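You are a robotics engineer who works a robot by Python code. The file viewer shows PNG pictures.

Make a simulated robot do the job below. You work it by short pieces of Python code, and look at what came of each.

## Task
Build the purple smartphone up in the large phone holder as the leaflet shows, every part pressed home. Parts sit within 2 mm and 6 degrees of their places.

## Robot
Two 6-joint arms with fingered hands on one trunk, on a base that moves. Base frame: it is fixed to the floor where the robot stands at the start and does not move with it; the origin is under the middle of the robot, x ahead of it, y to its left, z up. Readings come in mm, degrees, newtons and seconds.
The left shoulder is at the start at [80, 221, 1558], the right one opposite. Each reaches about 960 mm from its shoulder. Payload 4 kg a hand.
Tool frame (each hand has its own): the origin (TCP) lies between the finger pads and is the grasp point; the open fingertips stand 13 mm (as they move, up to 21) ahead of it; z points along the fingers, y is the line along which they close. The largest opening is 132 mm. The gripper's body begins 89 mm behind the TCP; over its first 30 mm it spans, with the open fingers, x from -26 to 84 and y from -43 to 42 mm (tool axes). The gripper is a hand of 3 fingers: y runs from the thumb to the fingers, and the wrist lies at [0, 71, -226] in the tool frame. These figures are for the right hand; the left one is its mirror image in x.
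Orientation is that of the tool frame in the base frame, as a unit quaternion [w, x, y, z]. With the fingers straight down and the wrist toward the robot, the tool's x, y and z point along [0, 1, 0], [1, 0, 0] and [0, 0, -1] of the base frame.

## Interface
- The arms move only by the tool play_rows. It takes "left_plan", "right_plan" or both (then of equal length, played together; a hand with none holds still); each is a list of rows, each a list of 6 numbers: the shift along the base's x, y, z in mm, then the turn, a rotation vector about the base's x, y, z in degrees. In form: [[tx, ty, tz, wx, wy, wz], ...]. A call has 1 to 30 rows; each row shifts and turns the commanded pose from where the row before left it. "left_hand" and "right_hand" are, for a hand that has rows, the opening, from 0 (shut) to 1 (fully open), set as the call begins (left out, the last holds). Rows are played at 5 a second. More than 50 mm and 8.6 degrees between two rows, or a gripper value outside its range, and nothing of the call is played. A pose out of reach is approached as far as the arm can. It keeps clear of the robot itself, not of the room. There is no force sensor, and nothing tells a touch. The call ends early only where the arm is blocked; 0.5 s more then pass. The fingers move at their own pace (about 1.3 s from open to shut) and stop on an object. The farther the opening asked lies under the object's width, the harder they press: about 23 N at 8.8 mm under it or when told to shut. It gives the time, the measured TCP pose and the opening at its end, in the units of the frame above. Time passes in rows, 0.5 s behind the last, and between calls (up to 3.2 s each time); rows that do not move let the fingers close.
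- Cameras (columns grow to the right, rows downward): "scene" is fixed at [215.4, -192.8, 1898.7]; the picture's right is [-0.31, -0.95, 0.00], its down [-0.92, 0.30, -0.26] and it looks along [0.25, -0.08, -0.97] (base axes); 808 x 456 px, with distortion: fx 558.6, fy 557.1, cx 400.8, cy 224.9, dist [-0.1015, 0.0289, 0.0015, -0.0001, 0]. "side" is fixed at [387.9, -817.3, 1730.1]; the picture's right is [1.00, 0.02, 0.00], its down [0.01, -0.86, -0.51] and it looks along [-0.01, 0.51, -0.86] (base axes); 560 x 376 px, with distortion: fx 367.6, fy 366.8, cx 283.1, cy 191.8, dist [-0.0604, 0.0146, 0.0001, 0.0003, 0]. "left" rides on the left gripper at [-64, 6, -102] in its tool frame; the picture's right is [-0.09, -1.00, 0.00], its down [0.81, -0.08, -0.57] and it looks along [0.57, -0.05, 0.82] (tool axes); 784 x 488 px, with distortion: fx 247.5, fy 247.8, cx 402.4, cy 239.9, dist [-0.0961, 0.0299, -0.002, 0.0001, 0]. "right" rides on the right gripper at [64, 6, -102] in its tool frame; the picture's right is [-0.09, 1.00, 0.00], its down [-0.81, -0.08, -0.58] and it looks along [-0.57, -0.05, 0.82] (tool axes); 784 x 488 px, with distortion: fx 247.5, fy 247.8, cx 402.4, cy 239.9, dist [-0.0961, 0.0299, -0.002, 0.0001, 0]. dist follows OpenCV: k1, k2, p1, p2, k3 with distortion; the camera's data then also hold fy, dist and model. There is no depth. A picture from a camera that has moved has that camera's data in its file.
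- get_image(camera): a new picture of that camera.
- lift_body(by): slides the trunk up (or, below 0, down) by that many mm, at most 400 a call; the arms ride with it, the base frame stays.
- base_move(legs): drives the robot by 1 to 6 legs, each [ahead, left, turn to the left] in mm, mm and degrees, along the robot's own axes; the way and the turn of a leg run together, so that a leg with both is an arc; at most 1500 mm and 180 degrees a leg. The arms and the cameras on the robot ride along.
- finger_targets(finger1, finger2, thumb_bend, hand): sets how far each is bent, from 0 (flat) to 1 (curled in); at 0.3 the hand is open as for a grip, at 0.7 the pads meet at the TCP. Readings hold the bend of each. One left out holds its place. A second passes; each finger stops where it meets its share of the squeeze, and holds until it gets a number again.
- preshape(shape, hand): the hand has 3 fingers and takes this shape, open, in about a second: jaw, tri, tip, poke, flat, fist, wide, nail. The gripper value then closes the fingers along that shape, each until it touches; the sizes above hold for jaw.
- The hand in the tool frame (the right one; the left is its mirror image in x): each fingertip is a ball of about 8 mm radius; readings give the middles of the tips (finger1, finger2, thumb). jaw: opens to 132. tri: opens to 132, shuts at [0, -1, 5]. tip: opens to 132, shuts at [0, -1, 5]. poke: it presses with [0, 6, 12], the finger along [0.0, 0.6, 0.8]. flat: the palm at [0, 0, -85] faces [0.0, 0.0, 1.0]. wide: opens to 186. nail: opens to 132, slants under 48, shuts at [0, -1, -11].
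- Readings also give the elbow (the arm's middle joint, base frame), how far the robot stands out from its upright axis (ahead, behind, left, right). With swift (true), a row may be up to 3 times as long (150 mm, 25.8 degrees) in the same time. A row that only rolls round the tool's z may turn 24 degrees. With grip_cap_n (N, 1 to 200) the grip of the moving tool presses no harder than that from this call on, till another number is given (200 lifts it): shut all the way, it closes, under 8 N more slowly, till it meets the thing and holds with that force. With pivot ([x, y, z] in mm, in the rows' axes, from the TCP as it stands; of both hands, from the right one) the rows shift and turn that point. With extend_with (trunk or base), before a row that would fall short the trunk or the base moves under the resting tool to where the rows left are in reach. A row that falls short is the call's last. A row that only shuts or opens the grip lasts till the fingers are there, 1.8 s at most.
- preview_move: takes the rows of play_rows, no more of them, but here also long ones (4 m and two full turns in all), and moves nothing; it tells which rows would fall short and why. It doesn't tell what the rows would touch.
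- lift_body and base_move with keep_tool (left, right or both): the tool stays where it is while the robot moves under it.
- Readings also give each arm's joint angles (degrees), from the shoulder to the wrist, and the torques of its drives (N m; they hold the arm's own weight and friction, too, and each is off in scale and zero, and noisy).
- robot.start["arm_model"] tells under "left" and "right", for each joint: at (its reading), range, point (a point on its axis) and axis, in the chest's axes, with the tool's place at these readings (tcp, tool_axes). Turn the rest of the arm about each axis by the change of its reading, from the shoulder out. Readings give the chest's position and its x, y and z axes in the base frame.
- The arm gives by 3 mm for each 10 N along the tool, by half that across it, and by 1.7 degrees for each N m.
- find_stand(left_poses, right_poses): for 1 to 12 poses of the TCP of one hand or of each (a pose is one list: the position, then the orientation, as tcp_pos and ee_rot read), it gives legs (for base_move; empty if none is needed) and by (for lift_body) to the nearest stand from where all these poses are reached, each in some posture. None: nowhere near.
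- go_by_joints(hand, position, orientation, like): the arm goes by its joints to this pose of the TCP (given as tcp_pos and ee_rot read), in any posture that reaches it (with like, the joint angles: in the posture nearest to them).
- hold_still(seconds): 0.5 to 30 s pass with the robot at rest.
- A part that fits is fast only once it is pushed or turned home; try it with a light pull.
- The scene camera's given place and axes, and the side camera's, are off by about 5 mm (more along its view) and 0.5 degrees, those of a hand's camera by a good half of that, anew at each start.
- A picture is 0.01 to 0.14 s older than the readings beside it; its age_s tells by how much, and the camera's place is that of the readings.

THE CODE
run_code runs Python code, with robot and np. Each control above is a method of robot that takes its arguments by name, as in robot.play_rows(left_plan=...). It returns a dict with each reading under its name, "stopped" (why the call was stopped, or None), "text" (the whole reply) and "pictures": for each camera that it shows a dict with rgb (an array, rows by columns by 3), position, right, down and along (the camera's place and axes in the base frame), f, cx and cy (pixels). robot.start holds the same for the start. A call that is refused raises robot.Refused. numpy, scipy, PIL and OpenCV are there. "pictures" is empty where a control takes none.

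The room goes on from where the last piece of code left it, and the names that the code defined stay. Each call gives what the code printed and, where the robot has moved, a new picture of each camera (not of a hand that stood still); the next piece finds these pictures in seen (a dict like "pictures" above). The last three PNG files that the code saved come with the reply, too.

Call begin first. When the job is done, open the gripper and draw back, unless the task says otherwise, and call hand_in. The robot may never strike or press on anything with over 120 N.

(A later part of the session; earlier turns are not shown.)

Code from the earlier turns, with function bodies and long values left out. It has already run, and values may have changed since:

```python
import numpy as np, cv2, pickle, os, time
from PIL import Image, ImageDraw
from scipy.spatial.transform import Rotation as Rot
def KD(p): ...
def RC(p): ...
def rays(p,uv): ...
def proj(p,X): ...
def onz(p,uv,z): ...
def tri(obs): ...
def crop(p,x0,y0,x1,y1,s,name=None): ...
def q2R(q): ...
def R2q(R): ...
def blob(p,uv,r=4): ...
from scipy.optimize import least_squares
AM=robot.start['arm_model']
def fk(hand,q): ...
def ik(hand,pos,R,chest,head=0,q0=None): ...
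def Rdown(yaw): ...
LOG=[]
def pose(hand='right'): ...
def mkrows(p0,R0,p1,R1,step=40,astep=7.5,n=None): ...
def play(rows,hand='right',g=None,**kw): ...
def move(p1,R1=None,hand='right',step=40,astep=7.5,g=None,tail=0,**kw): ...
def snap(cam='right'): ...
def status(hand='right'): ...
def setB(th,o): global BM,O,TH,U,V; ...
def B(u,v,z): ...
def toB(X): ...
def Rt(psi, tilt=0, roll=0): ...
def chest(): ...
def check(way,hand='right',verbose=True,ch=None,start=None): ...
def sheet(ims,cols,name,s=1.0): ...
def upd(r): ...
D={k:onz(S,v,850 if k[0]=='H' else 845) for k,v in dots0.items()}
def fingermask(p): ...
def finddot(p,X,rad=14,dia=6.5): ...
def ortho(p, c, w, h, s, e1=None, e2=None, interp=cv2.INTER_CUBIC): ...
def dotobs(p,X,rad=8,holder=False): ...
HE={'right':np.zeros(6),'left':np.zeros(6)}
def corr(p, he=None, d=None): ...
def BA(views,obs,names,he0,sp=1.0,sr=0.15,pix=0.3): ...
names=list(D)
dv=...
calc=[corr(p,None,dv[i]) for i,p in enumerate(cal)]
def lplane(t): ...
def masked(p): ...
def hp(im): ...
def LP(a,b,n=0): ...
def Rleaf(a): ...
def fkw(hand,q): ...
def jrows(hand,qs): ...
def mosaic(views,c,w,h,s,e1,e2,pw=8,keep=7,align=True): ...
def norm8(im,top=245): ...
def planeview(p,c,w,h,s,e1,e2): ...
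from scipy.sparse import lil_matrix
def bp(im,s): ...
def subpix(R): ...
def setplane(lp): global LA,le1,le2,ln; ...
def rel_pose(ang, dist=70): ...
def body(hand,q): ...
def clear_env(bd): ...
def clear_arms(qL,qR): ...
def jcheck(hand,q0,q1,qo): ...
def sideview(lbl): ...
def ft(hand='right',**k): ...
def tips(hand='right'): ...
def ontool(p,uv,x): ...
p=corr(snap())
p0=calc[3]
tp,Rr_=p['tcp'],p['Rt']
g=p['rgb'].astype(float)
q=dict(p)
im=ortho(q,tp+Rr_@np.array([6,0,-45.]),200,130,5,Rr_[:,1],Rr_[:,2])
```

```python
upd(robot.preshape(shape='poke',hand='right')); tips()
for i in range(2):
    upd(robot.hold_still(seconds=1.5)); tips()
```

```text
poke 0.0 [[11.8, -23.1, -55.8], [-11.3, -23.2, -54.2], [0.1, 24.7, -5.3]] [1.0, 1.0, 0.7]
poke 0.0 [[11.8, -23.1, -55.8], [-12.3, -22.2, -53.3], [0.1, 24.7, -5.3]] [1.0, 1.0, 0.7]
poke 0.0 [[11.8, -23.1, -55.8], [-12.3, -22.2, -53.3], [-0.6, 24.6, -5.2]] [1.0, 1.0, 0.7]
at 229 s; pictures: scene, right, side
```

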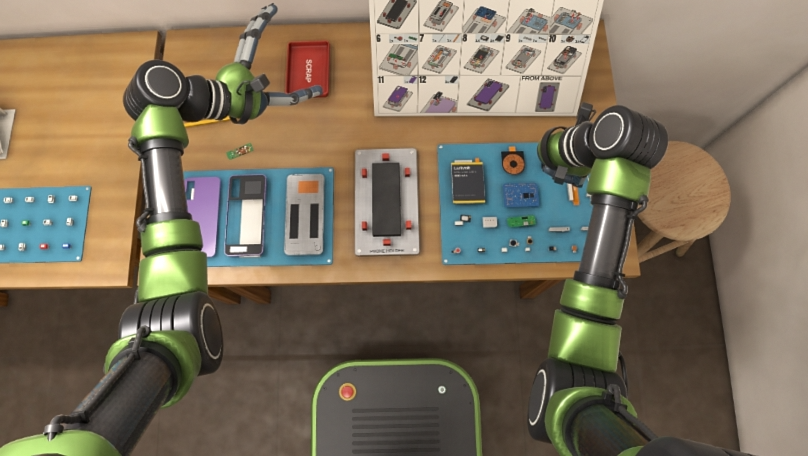

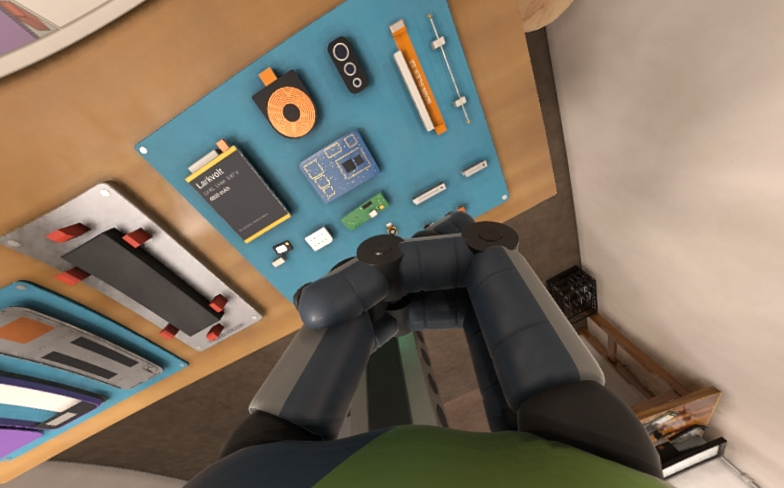

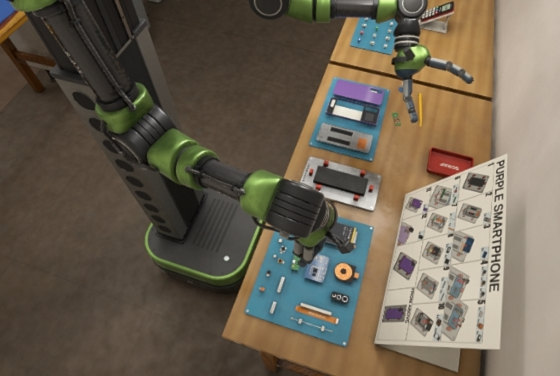

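```python
upd(robot.preshape(shape='jaw',hand='right')); tips()
for g in (0.0,0.0,0.1,0.3,1.0):
    play([[0]*6]*8,g=g); print(g,end=' '); tips()
```

```text
jaw 93.5 [[12.2, -46.0, -52.3], [-12.8, 48.1, 10.9], [-0.1, -34.6, 13.5]] [1.0, 0.45, 0.31]
0.0 jaw 0.2 [[11.4, -29.9, -19.1], [-11.5, 9.4, 6.0], [0.0, -0.4, 3.4]] [0.9, 0.69, 0.7]
0.0 jaw 0.2 [[12.4, -29.5, -18.3], [-11.8, 9.0, 6.4], [0.0, -0.4, 3.4]] [0.9, 0.69, 0.7]
0.1 jaw 1.5 [[11.8, -26.7, -19.5], [-11.7, 14.0, 5.4], [-0.8, -2.1, 0.6]] [0.9, 0.66, 0.75]
0.3 jaw 19.5 [[11.7, -12.6, -10.5], [-12.4, 27.7, 4.5], [-0.5, -1.9, -2.9]] [0.82, 0.58, 0.87]
1.0 jaw 131.6 [[11.6, 73.6, 4.7], [-12.2, 73.8, 4.7], [-0.4, -75.2, 4.5]] [0.3, 0.3, 0.28]
at 254 s; pictures: scene, right, side
```

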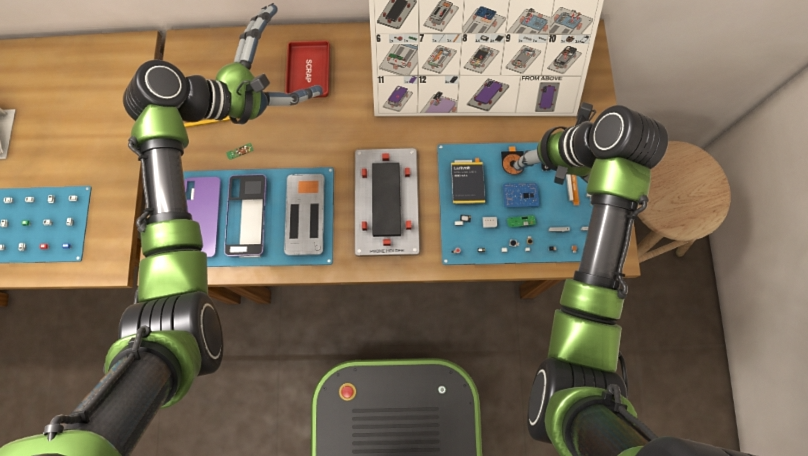

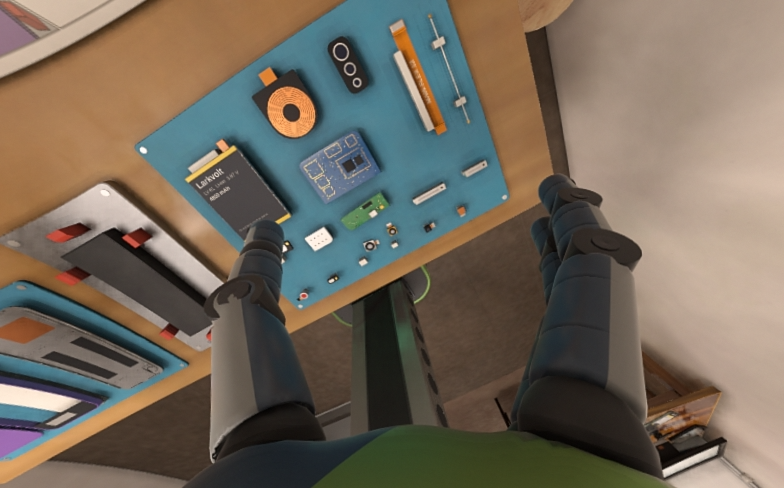

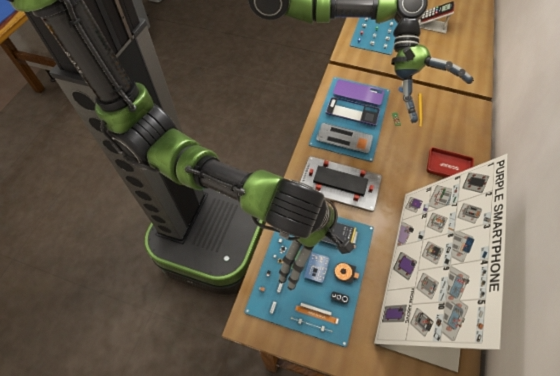

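```python
def sweep(views,u,v,w,h,zs,s=4,minres=0.9,show=False):
    best=[]
    for z in zs:
        ims=[]
        for p in views:
            im,r=planeview(p,B(u,v,z),w,h,s,U,V)
            if r.min()>minres:
                g=cv2.GaussianBlur(im,(0,0),s*0.25); g=g-g.mean((0,1)); ims.append(g/np.linalg.norm(g))
        n=len(ims)
        best.append(((np.sum(ims,0)**2).sum()-n)/(n*n-n) if n>1 else -1)
    i=int(np.argmax(best)); 
    dz=0
    if 0<i<len(zs)-1: dz=(best[i-1]-best[i+1])/(2*(best[i-1]-2*best[i]+best[i+1]))*(zs[1]-zs[0])
    return round(zs[i]+dz,2),round(float(best[i]),2),n
zs=np.arange(843,880,1.)
for nm,a in dict(bat=(160,70,30,20),board=(270,15,30,20),coil=(258,80,30,30),lens=(322,82,10,30),sub=(262,-45,20,14),shield=(203,-48,18,12),flex=(378,45,8,40),mid=(-160,10,30,30)).items():
    print(nm,sweep(calc,*a,zs))
print(toB(tri([(calc[5],(380,123)),(calc[13],(425,751-488))])[0]),toB(tri([(calc[5],(415,97)),(calc[8],(1317-784,160))])[0]))
```

```text
bat (np.float64(856.19), 0.81, 4)
board (np.float64(854.13), 0.8, 7)
coil (np.float64(853.45), 0.94, 2)
lens (np.float64(854.15), 0.96, 1)
sub (np.float64(853.73), 0.75, 9)
shield (np.float64(853.95), 0.77, 8)
flex (np.float64(845.75), 0.91, 3)
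mid (np.float64(843.0), -1.0, 0)
[ 24.27 -74.99 864.09] [  0.47 -88.24 857.94]
at 254 s; pictures: none, as the robot has not moved
```

```python
def go(way,hand='right',tail=2,snapit=True,minm=1,**kw):
    res=check(way,hand,verbose=False)
    if min(m for m,e in res)<minm or max(e for m,e in res)>1:
        check(way,hand); raise Exception('path not ok')
    out=[]
    for p_,R_ in way:
        move(p_,R_,hand,tail=tail,**kw)
        if snapit: out.append(corr(snap(hand)))
    return out
upd(robot.preshape(shape='wide',hand='right')); upd(robot.preshape(shape='wide',hand='left')); upd(robot.hold_still(seconds=1)); tips(); tips('left')
wayR=[(B(330,0,940),Rt(-90)),(B(380,-40,882),Rt(-90)),(B(380,-130,882),Rt(-90)),(B(300,-130,882),Rt(-90)),(B(220,-130,882),Rt(-90)),(B(150,-130,885),Rt(-90)),(B(150,-70,885),Rt(-90)),(B(230,-70,882),Rt(-90)),(B(310,-70,882),Rt(-90)),(B(300,30,882),Rt(-90)),(B(380,30,882),Rt(-90)),(B(200,30,885),Rt(-90)),(B(0,30,895),Rt(-90)),(B(0,-90,895),Rt(-90))]
check(wayR[:3]);
wayL=[(B(-200,60,1040),Rt(-60,0,-20)),(B(-200,0,950),Rt(-90)),(B(-160,0,890),Rt(-90)),(B(-160,100,890),Rt(-90)),(B(-260,100,890),Rt(-90)),(B(-350,90,890),Rt(-90)),(B(-350,0,890),Rt(-90)),(B(-260,0,890),Rt(-90)),(B(-260,0,920),Rt(-135)),(B(-100,0,930),Rt(-135)),(B(-50,0,930),Rt(-90)),(B(0,60,910),Rt(-90)),(B(-50,0,940),Rt(-45,0,-15)),(B(-200,0,930),Rt(0,0,-20)),(B(-200,0,930),Rt(50,0,-15)),(B(-160,-20,900),Rt(90)),(B(-300,-20,900),Rt(90)),(B(-20,0,920),Rt(90)),(B(-60,0,930),Rt(135)),(B(-260,0,930),Rt(135))]
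check(wayL,'left');
```

```text
wide 184.6 [[11.7, 101.9, -11.8], [-12.4, 101.9, -12.9], [0.6, -100.7, -12.3]] [0.02, 0.02, 0.24]
wide 186.1 [[-11.4, 101.7, -13.1], [11.0, 101.7, -13.1], [-0.6, -103.8, -14.9]] [0.02, 0.02, 0.14]
[330.   0. 940.] margin 12 err 0.0 dq 15 [  23.   16.    0.   72.   38. -103.   72.] wrist [ 401.   -0. 1166.] elbow [ 271. -316. 1210.]
[380. -40. 882.] margin 13 err 0.0 dq 6 [  30.   16.    0.   63.   34. -100.   60.] wrist [ 451.  -40. 1108.] elbow [ 287. -325. 1210.]
[ 380. -130.  882.] margin 8 err 0.0 dq 9 [  37.    3.    0.   80.   33. -107.   57.] wrist [ 451. -130. 1108.] elbow [ 252. -400. 1187.]
[-200.   60. 1040.] margin -1 err 0.0 dq 13 [  -2.   20.    0.   86.  -19. -115.  -65.] wrist [-209.   55. 1276.] elbow [-219. -285. 1219.]
[-200.   -0.  950.] margin 4 err 0.0 dq 7 [-12.  12.   0.  80. -40. -99. -82.] wrist [-129.   -0. 1176.] elbow [-200. -336. 1200.]
[-160.   -0.  890.] margin 18 err 0.0 dq 8 [-17.  16.   0.  65. -38. -93. -71.] wrist [ -89.   -0. 1116.] elbow [-185. -318. 1207.]
[-160.  100.  890.] margin 19 err 0.0 dq 29 [-14.  42.   0.  21. -40. -78. -62.] wrist [ -89.  100. 1116.] elbow [-158. -180. 1304.]
[-260.  100.  890.] margin 29 err 0.0 dq 10 [ -4.  34.   0.  35. -41. -77. -74.] wrist [-189.  100. 1116.] elbow [-209. -207. 1271.]
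[-350.   90.  890.] margin 37 err 0.0 dq 5 [  6.  32.   0.  40. -42. -72. -82.] wrist [-279.   90. 1116.] elbow [-248. -221. 1260.]
[-350.    0.  890.] margin 36 err 0.0 dq 17 [  7.  13.   0.  69. -41. -79. -90.] wrist [-279.   -0. 1116.] elbow [-239. -331. 1201.]
[-260.    0.  890.] margin 28 err 0.0 dq 6 [ -5.  12.   0.  70. -40. -87. -82.] wrist [-189.   -0. 1116.] elbow [-215. -333. 1200.]
[-260.    0.  920.] margin 36 err 0.0 dq 16 [  -2.    3.    0.   87.  -32.  -64. -125.] wrist [-210.  -50. 1146.] elbow [-222. -392. 1186.]
[-100.   -0.  930.] margin 39 err 0.0 dq 8 [ -24.    9.    0.   81.  -38.  -76. -107.] wrist [ -50.  -50. 1156.] elbow [-187. -364. 1193.]
[-50.   0. 930.] margin 11 err 0.0 dq 15 [ -29.   22.    0.   63.  -36. -104.  -64.] wrist [  21.   -0. 1156.] elbow [-141. -296. 1224.]
[  0.  60. 910.] margin 10 err 3.3 dq 35 [-30.  48.   0.  12. -34. -84. -49.] wrist [  69.   57. 1137.] elbow [ -71. -185. 1338.]
[-50.   0. 940.] margin -51 err 0.0 dq 27 [-22.  75.   0. -49. -13. -51. -13.] wrist [ -43.    7. 1176.] elbow [ -87. -104. 1499.]
[-200.   -0.  930.] margin -60 err 1.1 dq 5 [ -3.  76.   0. -58.   2. -38.   2.] wrist [-200.  -10. 1166.] elbow [-204.  -78. 1503.]
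[-200.   -0.  930.] margin -59 err 0.0 dq 8 [ -2.  75.   0. -55.  31. -41.  25.] wrist [-208.    6. 1166.] elbow [-211.  -78. 1500.]
[-160.  -20.  900.] margin -55 err 0.0 dq 14 [  1.  70.   0. -52.  70. -43.  26.] wrist [-231.  -20. 1126.] elbow [-230.  -85. 1463.]
[-300.  -20.  900.] margin -54 err 0.0 dq 6 [ 19.  69.   0. -47.  52. -50.  27.] wrist [-371.  -20. 1126.] elbow [-342. -106. 1457.]
[-20.  -0. 920.] margin -54 err 0.0 dq 7 [-17.  71.   0. -48.  77. -39.  37.] wrist [ -91.    0. 1146.] elbow [-120.  -98. 1474.]
[-60.  -0. 930.] margin -60 err 10.7 dq 16 [-16.  73.   0. -58. 136. -27.  18.] wrist [-108.  -40. 1150.] elbow [-123.  -93. 1489.]
[-260.    0.  930.] margin -60 err 20.9 dq 9 [ 12.  73.   0. -58. 102. -34.  26.] wrist [-315.  -36. 1147.] elbow [-304.  -88. 1487.]
at 257 s; pictures: scene, right, left, side
```

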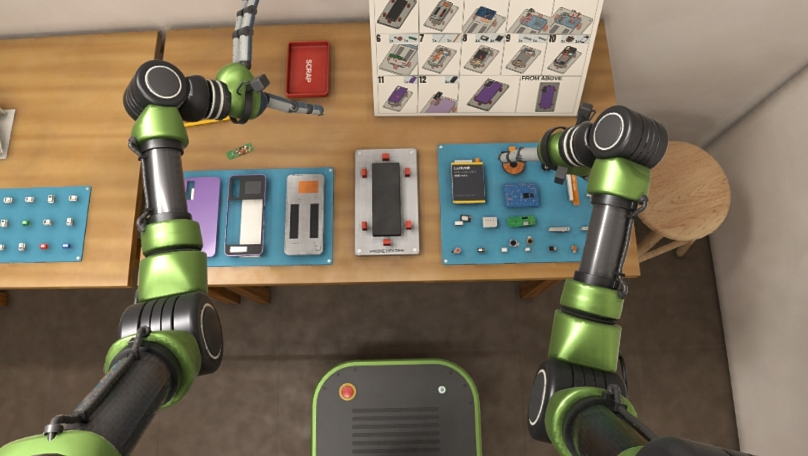

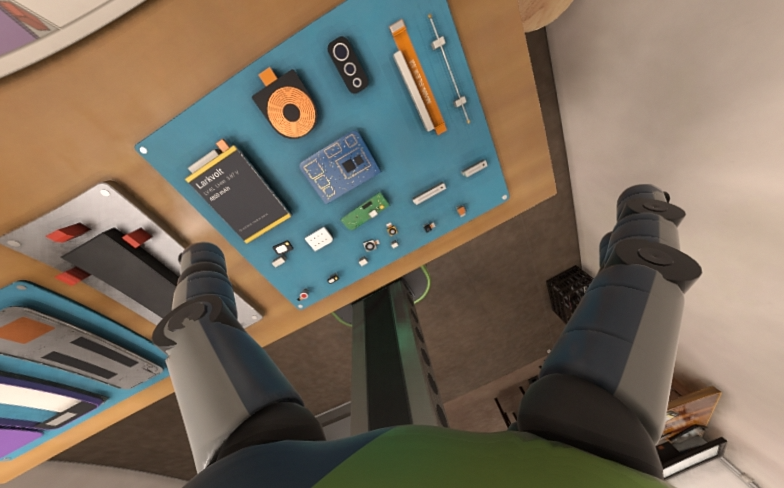

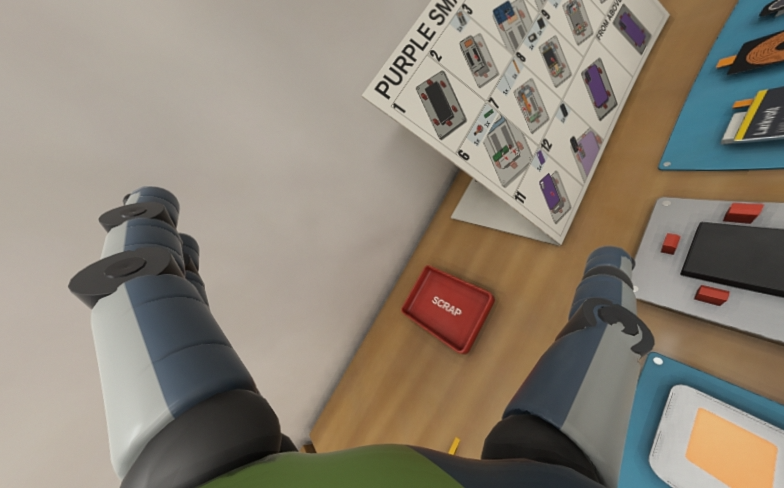

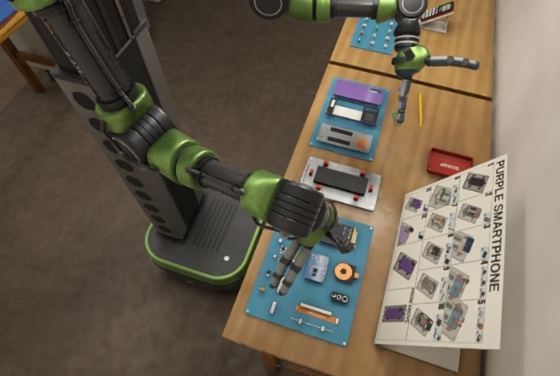

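```python
def ik(hand,pos,R,chest,head=0,q0=None):
    m=AM[hand]; idx=[0,1,3,4,5,6]
    H=Rot.from_euler('z',head,degrees=True).as_matrix()
    pc=H.T@(np.array(pos)-chest); Rc=H.T@R
    lo=np.array([m['range'][i][0] for i in idx]); hi=np.array([m['range'][i][1] for i in idx])
    def f(x):
        q=np.zeros(7); q[idx]=x; p,Rq,_=fk(hand,q)
        return np.r_[p-pc,Rot.from_matrix(Rq@Rc.T).as_rotvec()*300]
    x0=np.array(q0 if q0 is not None else m['at'],float)[idx]; L=lo-60; L[2]=13; x0[2]=max(x0[2],25)
    s=least_squares(f,np.clip(x0,L+1,hi+59),bounds=(L,hi+60),max_nfev=40)
    q=np.zeros(7); q[idx]=s.x
    return q,np.linalg.norm(s.fun),min((s.x-lo).min(),(hi-s.x).min())
sR=go(wayR)
sR+=go([(B(150,-20,940),Rt(-135)),(B(200,0,930),Rt(-90)),(B(250,0,930),Rt(0,0,-25)),(B(250,-20,930),Rt(70,0,-10)),(B(150,-40,886),Rt(90)),(B(230,-40,882),Rt(90)),(B(310,-40,882),Rt(90)),(B(385,-40,882),Rt(90)),(B(385,20,882),Rt(90)),(B(385,90,882),Rt(90)),(B(300,90,882),Rt(90)),(B(270,30,882),Rt(90)),(B(170,30,886),Rt(90)),(B(170,90,886),Rt(90)),
  (B(170,-20,890),Rt(90,30)),(B(250,-20,886),Rt(90,30)),(B(330,-20,886),Rt(90,30)),(B(380,40,886),Rt(90,30)),(B(280,60,886),Rt(90,30)),(B(300,0,960),Rt(90))])
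wayL=[(B(-200,80,1030),Rt(-60,0,-30)),(B(-200,0,950),Rt(-90)),(B(-160,0,890),Rt(-90)),(B(-160,90,890),Rt(-90)),(B(-260,100,890),Rt(-90)),(B(-350,90,890),Rt(-90)),(B(-350,0,890),Rt(-90)),(B(-260,0,890),Rt(-90)),(B(-260,0,920),Rt(-135)),(B(-100,0,930),Rt(-135)),(B(-50,0,930),Rt(-90)),(B(-10,40,915),Rt(-90)),(B(-50,0,940),Rt(-45,0,-20)),(B(-200,0,930),Rt(0,0,-25)),(B(-200,0,930),Rt(50,0,-20)),(B(-160,-20,900),Rt(90)),(B(-300,-20,900),Rt(90)),(B(-20,0,920),Rt(90)),(B(-60,0,930),Rt(135)),(B(-260,0,930),Rt(135))]
sL=go(wayL,'left')
pickle.dump(LOG,open('log.pkl','wb'))
for nm,vs in (('R',sR),('L',sL)):
    e=[]
    for p in vs:
        for k in names:
            o=dotobs(p,D[k],12,k[0]=='H')
            if o is not None: e.append(toB(onz(p,o[0],D[k][2]))-toB(D[k]))
    print(nm,len(e),np.median(e,0),np.std(e,0))
```

```text
R 67 [ 0.19 -0.07  0.  ] [0.9  0.86 0.  ]
L 38 [ 1.18 -0.59  0.  ] [3.29 3.27 0.  ]
at 345 s; pictures: scene, right, left, side
```

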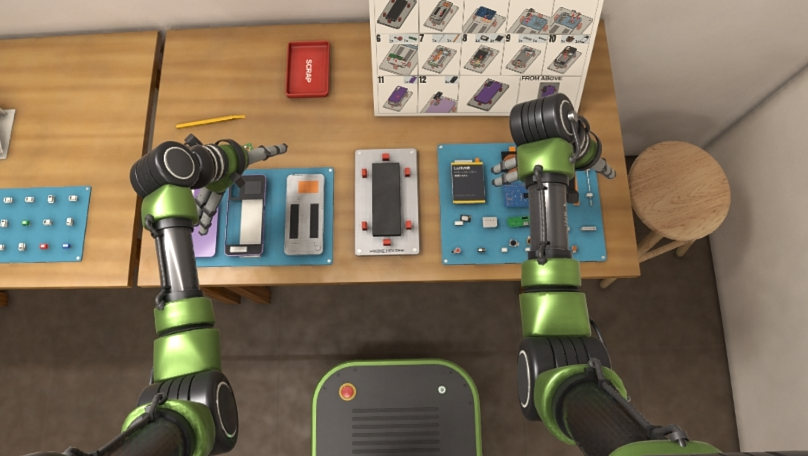

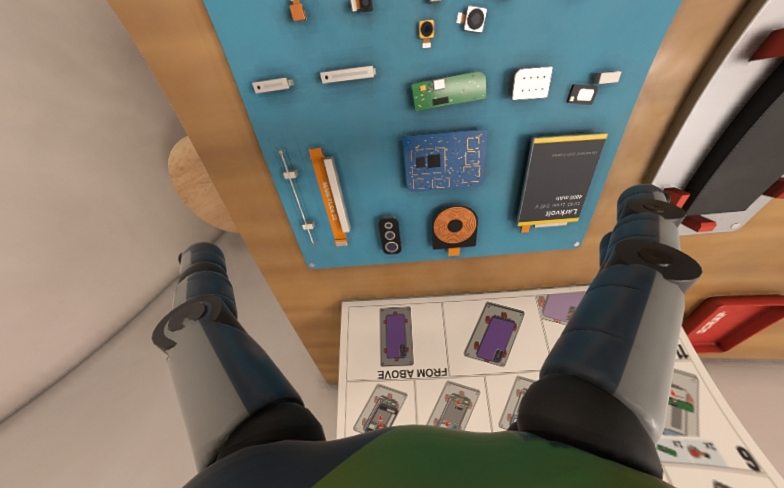

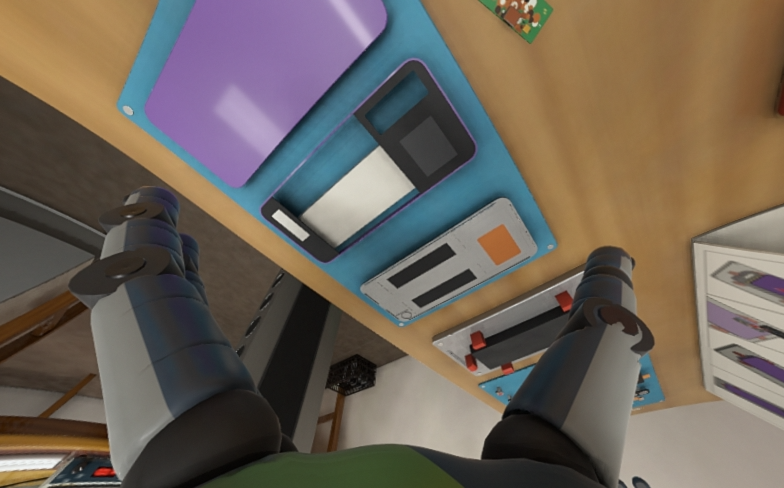

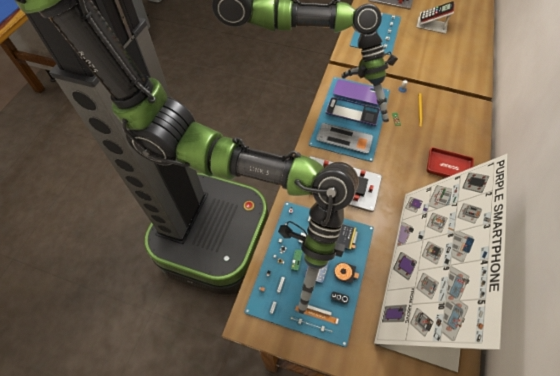

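```python
def polymask(pts):
    m=np.zeros((488,784),np.uint8); cv2.fillPoly(m,[np.array(pts)],1); return m>0
MW={'right':polymask([(175,236),(230,236),(245,325),(320,400),(332,425),(510,422),(520,380),(595,265),(598,230),(615,180),(665,178),(710,260),(690,300),(665,488),(180,488),(195,460),(145,335)]),
    'left':polymask([(62,275),(95,205),(135,180),(185,185),(210,290),(280,400),(300,445),(480,440),(495,405),(575,290),(585,242),(640,240),(662,340),(630,488),(110,488)])}
for p in sR+sL: p['mask']=MW[p['cam']]
_fm=fingermask
def fingermask(p): return p['mask'] if 'mask' in p else _fm(p)
D['Lnl']=onz(sL[-1],(128,110),844.3); D['Lfl']=B(toB(D['Lnl'])[0],67.9,844.3); names=list(D); print(toB(D['Lnl']))
def sparseBA(views,dv,obs,X0,fixed,hefree=('left',),pix=0.25,prior=None):
    nv=len(views); obs=sorted(obs,key=lambda t:t[0]); oi=np.array([o[0] for o in obs]); oj=np.array([o[1] for o in obs]); ouv=np.array([o[2] for o in obs]); X0=np.array(X0); nl=len(X0)
    he0=np.r_[HE['right'],HE['left']]; hs=np.r_[[3,3,3,.6,.6,.6] if 'right' in hefree else [.01]*3+[.001]*3,[3,3,3,.6,.6,.6] if 'left' in hefree else [.01]*3+[.001]*3]
    ls=np.where(np.array(fixed)[:,None],0.3,20.)*np.ones((nl,3))
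    def f(x):
        d=x[12:12+6*nv].reshape(nv,6); X=x[12+6*nv:].reshape(-1,3); r=np.zeros((len(obs),2))
        for i in range(nv):
            m=oi==i
            if m.any(): r[m]=proj(corr(views[i],x[:6] if views[i]['cam']=='right' else x[6:12],d[i]),X[oj[m]])-ouv[m]
        r=r/pix; n=np.linalg.norm(r,axis=1,keepdims=True)+1e-9; r=r*np.sqrt(np.log1p(n*n/2)*2)/n
        return np.r_[r.ravel(),(d/np.array([.75]*3+[.08]*3)).ravel(),(x[:12]-he0)/hs,((X-X0)/ls).ravel()]
    N=12+6*nv+3*nl; Sp=lil_matrix((2*len(obs)+N,N),dtype=int)
    for k in range(len(obs)):
        o=0 if views[oi[k]]['cam']=='right' else 6
        Sp[2*k:2*k+2,o:o+6]=1; Sp[2*k:2*k+2,12+6*oi[k]:18+6*oi[k]]=1; Sp[2*k:2*k+2,12+6*nv+3*oj[k]:15+6*nv+3*oj[k]]=1
    b=2*len(obs)
    for k in range(6*nv): Sp[b+k,12+k]=1
    for k in range(12): Sp[b+6*nv+k,k]=1
    for k in range(3*nl): Sp[b+6*nv+12+k,12+6*nv+k]=1
    x=np.r_[he0,np.ravel(dv),X0.ravel()]
    from scipy.optimize._numdiff import approx_derivative, group_columns
    import scipy.sparse as sp, scipy.sparse.linalg as spl
    Sp=Sp.tocsr(); gr=group_columns(Sp); lam=1e-3; r=f(x)
    for it in range(25):
        J=approx_derivative(f,x,method='2-point',abs_step=1e-4,sparsity=(Sp,gr),f0=r); A=(J.T@J).tocsc(); g=J.T@r
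        for t in range(8):
            dx=-spl.spsolve(A+lam*sp.diags(A.diagonal()),g); rn=f(x+dx)
            if rn@rn<r@r: break
            lam*=10
        else: break
        gain=r@r-rn@rn; x=x+dx; r=rn; lam=max(lam/10,1e-8)
        if gain<0.5: break
    HE['right'],HE['left']=x[:6].copy(),x[6:12].copy()
    return x[12:12+6*nv].reshape(nv,6),x[12+6*nv:].reshape(-1,3),r[:2*len(obs)]*pix
ALL=calc+sR+sL; dA=np.zeros((len(ALL),6)); dA[:len(calc)]=dv
for it in range(3):
    obs=[]
    for i,p in enumerate(ALL):
        q=corr(p,None,dA[i])
        for j,k in enumerate(names):
            o=dotobs(q,D[k],(14,9,8)[it],k[0]=='H')
            if o is not None: obs.append((i,j,o[0]))
    dA,X,res=sparseBA(ALL,dA,obs,[D[k] for k in names],[False]*len(names),('left','right'),pix=(1.5,0.4,0.25)[it])
    for j,k in enumerate(names): D[k]=X[j]
    print(len(obs),HE,np.median(np.abs(res)),dA.std(0))
for k in names: print(k,toB(D[k]))
```

```text
[-420.74 -122.6   844.3 ]
216 {'right': array([-1.15,  0.35, -1.18,  0.21, -0.14,  0.17]), 'left': array([ 1.3 , -1.55,  1.79, -0.01,  0.49,  0.05])} 0.2690590833606832 [0.28 0.28 0.22 0.01 0.01 0.01]
249 {'right': array([-1.14,  0.38, -1.24,  0.21, -0.14,  0.18]), 'left': array([ 1.48, -1.79,  1.8 , -0.08,  0.5 ,  0.05])} 0.08156497583849998 [0.52 0.53 0.48 0.02 0.02 0.03]
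248 {'right': array([-1.14,  0.35, -1.25,  0.2 , -0.14,  0.18]), 'left': array([ 1.51, -1.8 ,  1.8 , -0.08,  0.49,  0.04])} 0.0563271890849052 [0.55 0.57 0.51 0.02 0.02 0.03]
Rfl [112.18 112.61 844.5 ]
Rnl [ 112.18 -122.58  844.64]
Rnr [ 417.19 -122.59  845.  ]
Rfr [417.46 112.7  844.55]
Lfr [-111.16   67.7   844.62]
Lnr [-111.29 -117.48  844.74]
Hfl [-52.69 100.63 850.87]
Hfr [ 53.41 100.66 850.72]
Hnl [ -52.7  -100.67  850.97]
Hnr [  53.48 -100.65  850.81]
Lnl [-418.47 -121.38  840.2 ]
Lfl [-416.43   67.84  844.45]
at 345 s; pictures: none, as the robot has not moved
```

```python
ALLc=[corr(p,None,dA[i]) for i,p in enumerate(ALL)]
def tracks(views,u,v,z,w,h,nmax=8,s=5,hw=4,sr=2.5,minres=1.0,thr=0.85):
    W=w+2*(hw+sr)+2;H=h+2*(hw+sr)+2; c=B(u,v,z)
    PV=[planeview(p,c,W,H,s,U,V) for p in views]; hp_=int(hw*s); sp_=int(sr*s)
    ids=[i for i,(a,r) in enumerate(PV) if r.max()>minres]
    G={i:cv2.GaussianBlur(PV[i][0].mean(2),(0,0),s*0.3) for i in ids}; RS={i:cv2.erode(PV[i][1],np.ones((2*hp_+1,)*2)) for i in ids}
    b=max(ids,key=lambda i:RS[i].mean()*abs(rays(views[i],proj(views[i],c))[0][2])**2); m=(RS[b]>minres).astype(np.uint8); e=hp_+sp_+1; m[:e]=0;m[-e:]=0;m[:,:e]=0;m[:,-e:]=0
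    cs=cv2.goodFeaturesToTrack(G[b],nmax,0.1,5*s,mask=m,blockSize=3*s); out=[]
    Hh,Ww=G[b].shape; W3=lambda x,y:c+U*(x-(Ww-1)/2)/s-V*(y-(Hh-1)/2)/s
    for x,y in ([] if cs is None else cs[:,0].astype(int)):
        T=G[b][y-hp_:y+hp_+1,x-hp_:x+hp_+1]; o=[(b,proj(views[b],W3(x,y)))]
        for j in ids:
            if j==b or RS[j][y,x]<minres: continue
            r=subpix(cv2.matchTemplate(G[j][y-hp_-sp_:y+hp_+sp_+1,x-hp_-sp_:x+hp_+sp_+1],T,cv2.TM_CCOEFF_NORMED))
            if r and r[2]>thr: o.append((j,proj(views[j],W3(x+r[0]-sp_,y+r[1]-sp_))))
        if len(o)>2: out.append((W3(x,y),o))
    return out
print(sweep(ALLc,-160,10,40,20,np.arange(845,870,1.)),sweep(ALLc,0,-100,40,8,np.arange(845,856,.5)),sweep(ALLc,-265,30,20,20,np.arange(845,870,1.)))
REG=dict(bat=(160,60,856.2,40,50),bat2=(160,15,856.2,40,8),board=(270,15,854.1,52,34),coil=(258,80,853.5,24,24),lens=(322,82,854.2,4,26),sub=(262,-45,853.7,40,10),shield=(203,-48,854,16,10),flex=(378,45,845.7,3,40),txt=(0,-100,850.3,60,4))
Xs=[D[k] for k in names]; ob2=list(obs); tag=list(names)
for k,a in REG.items():
    T_=tracks(ALLc,*a); print(k,len(T_),[len(o) for _,o in T_])
    for X,o in T_:
        ob2+=[(i,len(Xs),uv) for i,uv in o]; Xs.append(X); tag.append(k)
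dA,X,res=sparseBA(ALL,dA,ob2,Xs,[False]*len(Xs),('left','right'))
print(HE,np.median(np.abs(res)),dA.std(0))
for j,k in enumerate(names): D[k]=X[j]
for k in REG: print(k,np.round([toB(x)[2] for x,t in zip(X,tag) if t==k],1))
ALLc=[corr(p,None,dA[i]) for i,p in enumerate(ALL)]
print([toB(D[k]) for k in ('Hfl','Hfr','Hnl','Hnr','Rnl','Rfl')])
```

```text
(np.float64(855.02), 0.77, 12) (np.float64(850.71), 0.71, 7) (np.float64(869.0), 0.18, 13)
bat 8 [16, 15, 17, 15, 15, 16, 15, 17]
bat2 0 []
board 8 [22, 21, 25, 24, 6, 4, 18, 12]
coil 7 [14, 10, 12, 5, 10, 13, 13]
lens 4 [9, 13, 6, 9]
sub 5 [23, 26, 18, 17, 11]
shield 6 [24, 23, 24, 25, 24, 24]
flex 4 [8, 7, 8, 8]
txt 8 [8, 8, 6, 8, 9, 11, 10, 10]
{'right': array([-1.31,  0.24, -1.4 ,  0.17, -0.11,  0.18]), 'left': array([ 1.46, -1.7 ,  1.71, -0.08,  0.49,  0.05])} 0.046557191827290366 [0.58 0.63 0.6  0.03 0.03 0.04]
bat [856.7 856.7 856.7 856.7 856.7 856.7 856.7 856.7]
bat2 []
board [853.4 853.2 853.4 853.2 853.3 853.1 853.3 853.2]
coil [852.8 852.5 852.7 852.8 852.7 852.8 852.8]
lens [853.7 853.8 853.7 853.8]
sub [853.3 853.2 853.3 853.2 853.2]
shield [854. 854. 854. 854. 854. 854.]
flex [844.6 844.5 844.5 844.6]
txt [850.8 850.5 850.5 850.5 850.7 850.5 850.4 850.3]
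[array([-52.73, 100.55, 851.08]), array([ 53.39, 100.61, 850.86]), array([ -52.71, -100.69,  851.05]), array([  53.32, -100.69,  850.88]), array([ 112.05, -122.59,  844.74]), array([112.14, 112.54, 844.7 ])]
at 345 s; pictures: none, as the robot has not moved
```

```python
def grid(im,u,v,w,h,s,step=5,lab=None,col=(255,255,0)):
    im=np.ascontiguousarray(np.clip(im,0,255).astype(np.uint8)); H,W=im.shape[:2]
    for a in np.arange(np.ceil((u-w/2)/step)*step,u+w/2,step):
        x=int(round((a-u)*s+(W-1)/2)); cv2.line(im,(x,H-8),(x,H),col,1); cv2.line(im,(x,0),(x,6),col,1)
        if a%(2*step)==0 or step*s>45: cv2.putText(im,'%g'%a,(x-12,H-11),0,0.38,col,1,cv2.LINE_AA)
        for b in np.arange(np.ceil((v-h/2)/step)*step,v+h/2,step):
            y=int(round(-(b-v)*s+(H-1)/2)); im[max(y-1,0):y+1,max(x-1,0):x+1]=(255,0,255)
    for b in np.arange(np.ceil((v-h/2)/step)*step,v+h/2,step):
        y=int(round(-(b-v)*s+(H-1)/2)); cv2.line(im,(0,y),(7,y),col,1)
        if b%(2*step)==0 or step*s>45: cv2.putText(im,'%g'%b,(9,y+4),0,0.38,col,1,cv2.LINE_AA)
    if lab: cv2.putText(im,lab,(W//3,18),0,0.5,(255,255,255),1,cv2.LINE_AA)
    return im
def bestviews(views,X,w,h,pw=3,dirv=None):
    sc=[]
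    for p in views:
        im,r=planeview(p,X,w,h,0.5,U,V); d=X-p['position']; d/=np.linalg.norm(d)
        sc.append(r.min()*max(0,d@(np.array([0,0,-1.]) if dirv is None else dirv))**pw)
    return [views[i] for i in np.argsort(sc)[::-1]]
def bright(im,t=170): 
    return 255*np.clip(im/255*t/np.percentile(im.mean(2),70),0,1)**1.0 if t else im
def top(views,u,v,z,w,h,s,step=5,n=1,lab=None,gam=0.75):
    vs=bestviews(views,B(u,v,z),w,h)[:n] if isinstance(views,list) else [views]
    im=np.mean([planeview(p,B(u,v,z),w,h,s,U,V)[0] for p in vs],0); im=255*(np.clip(im,0,255)/255)**gam
    d=toB(vs[0]['position'])-[u,v,z]
    return grid(im,u,v,w,h,s,step,(lab or '')+' z%g (%.2f,%.2f)'%(z,d[0]/d[2],d[1]/d[2]))
sm=dict(vib=(131,-105,855),ear=(178,-105,855),cam1=(243,-90,849),cam2=(275,-88,848.5),cam3=(315,-105,856),fcam=(358,-105,856),spk=(152,-40,847.5),shield=(201,-48,854),br2=(392,-66,855),br1=(335,-66,855),sub=(264,-48,853.3),lens=(324,82,853.8))
sheet([top(ALLc,*a,38,38,10,lab=k) for k,a in sm.items()],4,'a.png')
```

```text
at 345 s; pictures: a.png
```

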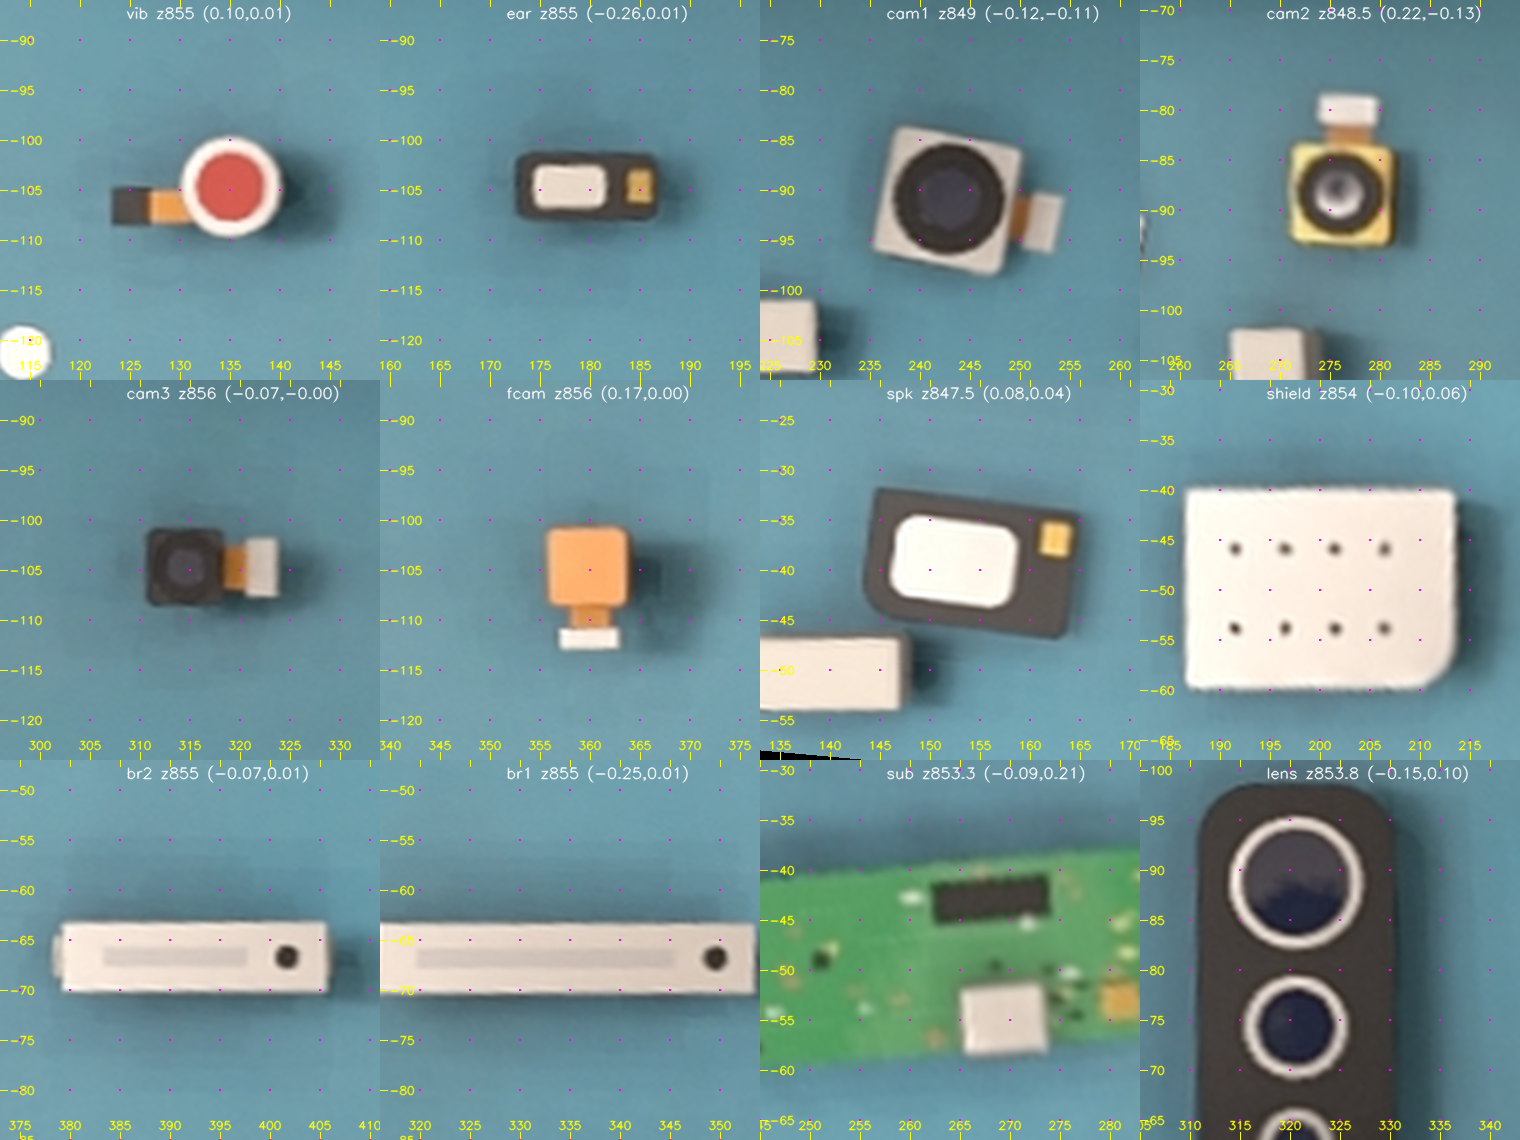

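```python
def side(views,u,v,z,w,h,s,dirn='v',el=35,lab='',step=2):
    # vertical plane through (u,v); dirn 'v': seen from -v ; '-v','u','-u'
    e={'v':V,'-v':-V,'u':U,'-u':-U}[dirn]; e1=np.cross(e,[0,0,1.]); X=B(u,v,z); Z=np.array([0,0,1.])
    if isinstance(views,list):
        sc=[]
        for p in views:
            im,r=planeview(p,X,w,h,0.5,e1,Z); d=X-p['position']; d/=np.linalg.norm(d); sc.append(r.min()*max(0,d@e)**1.5)
        p=views[int(np.argmax(sc))]
    else: p=views
    im=planeview(p,X,w,h,s,e1,Z)[0]; im=255*(np.clip(im,0,255)/255)**0.75; d=X-p['position']
    hc=(X-O)@e1
    return grid(im,hc,z,w,h,s,step,lab+' slope %.2f side %.2f'%(-d[2]/(d@e),(d@e1)/(d@e)))
zs=np.arange(844,862,.5)
for k,a in dict(vib=(135,-105,8,8),ear=(179,-104.6,11,5.5),cam1=(242.8,-91,8,8),cam1b=(242.8,-91,13,13),cam2=(276,-88.5,9,9),cam3=(314.6,-104.6,5,5),fcam=(359.8,-104.6,9,9),spk=(153,-39,15,10),br2=(398,-66.7,12,6),br1=(349,-66.7,12,6),usb=(269.5,-54.8,9,7.5),conn=(268,-43,12,5),chip=(277,13,14,14)).items():
    print(k,sweep(ALLc,*a,zs,minres=1.4,s=6))
sheet([side(ALLc,*a,36,24,10,dirn=d,lab=k) for k,a,d in (('vib',(133,-109.6,852),'v'),('ear',(179.6,-108,852),'v'),('cam1',(243,-97.5,850),'v'),('cam2',(276,-83.5,850),'-v'),('cam3',(316,-108.6,852),'v'),('fcam',(360,-108.6,852),'v'),('spk',(154,-33,850),'-v'),('shield',(200,-60,852),'v'),('br2',(392,-70.3,852),'v'),('br1',(325,-70.3,852),'v'),('sub',(270,-58,852),'v'),('lens',(320,57,852),'v'))],4,'a.png')
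sheet([top(ALLc,270,15,853.3,84,64,9,lab='board'),top(ALLc,262,-47,853.3,84,40,9,lab='sub'),top(ALLc,258,80,852.8,84,70,9,lab='coil'),top(ALLc,320,78,853.8,84,70,9,lab='lens')],2,'b.png')
sheet([top(ALLc,162,40,856.7,84,120,6.5,lab='bat'),top(ALLc,380,42,844.6,50,120,6.5,lab='flex'),top(ALLc,404,42,853,50,120,6.5,lab='coax')],3,'c.png')
```

```text
vib (np.float64(855.22), 0.97, 6)
ear (np.float64(855.14), 0.98, 8)
cam1 (np.float64(849.46), 0.58, 14)
cam1b (np.float64(848.74), 0.83, 13)
cam2 (np.float64(848.27), 0.77, 16)
cam3 (np.float64(855.88), 0.35, 11)
fcam (np.float64(854.78), 0.86, 8)
spk (np.float64(847.48), 0.98, 10)
br2 (np.float64(852.86), 0.69, 7)
br1 (np.float64(854.53), 0.75, 8)
usb (np.float64(855.51), 0.78, 14)
conn (np.float64(853.21), 0.92, 13)
chip (np.float64(853.34), 0.9, 8)
at 345 s; pictures: a.png, b.png, c.png
```

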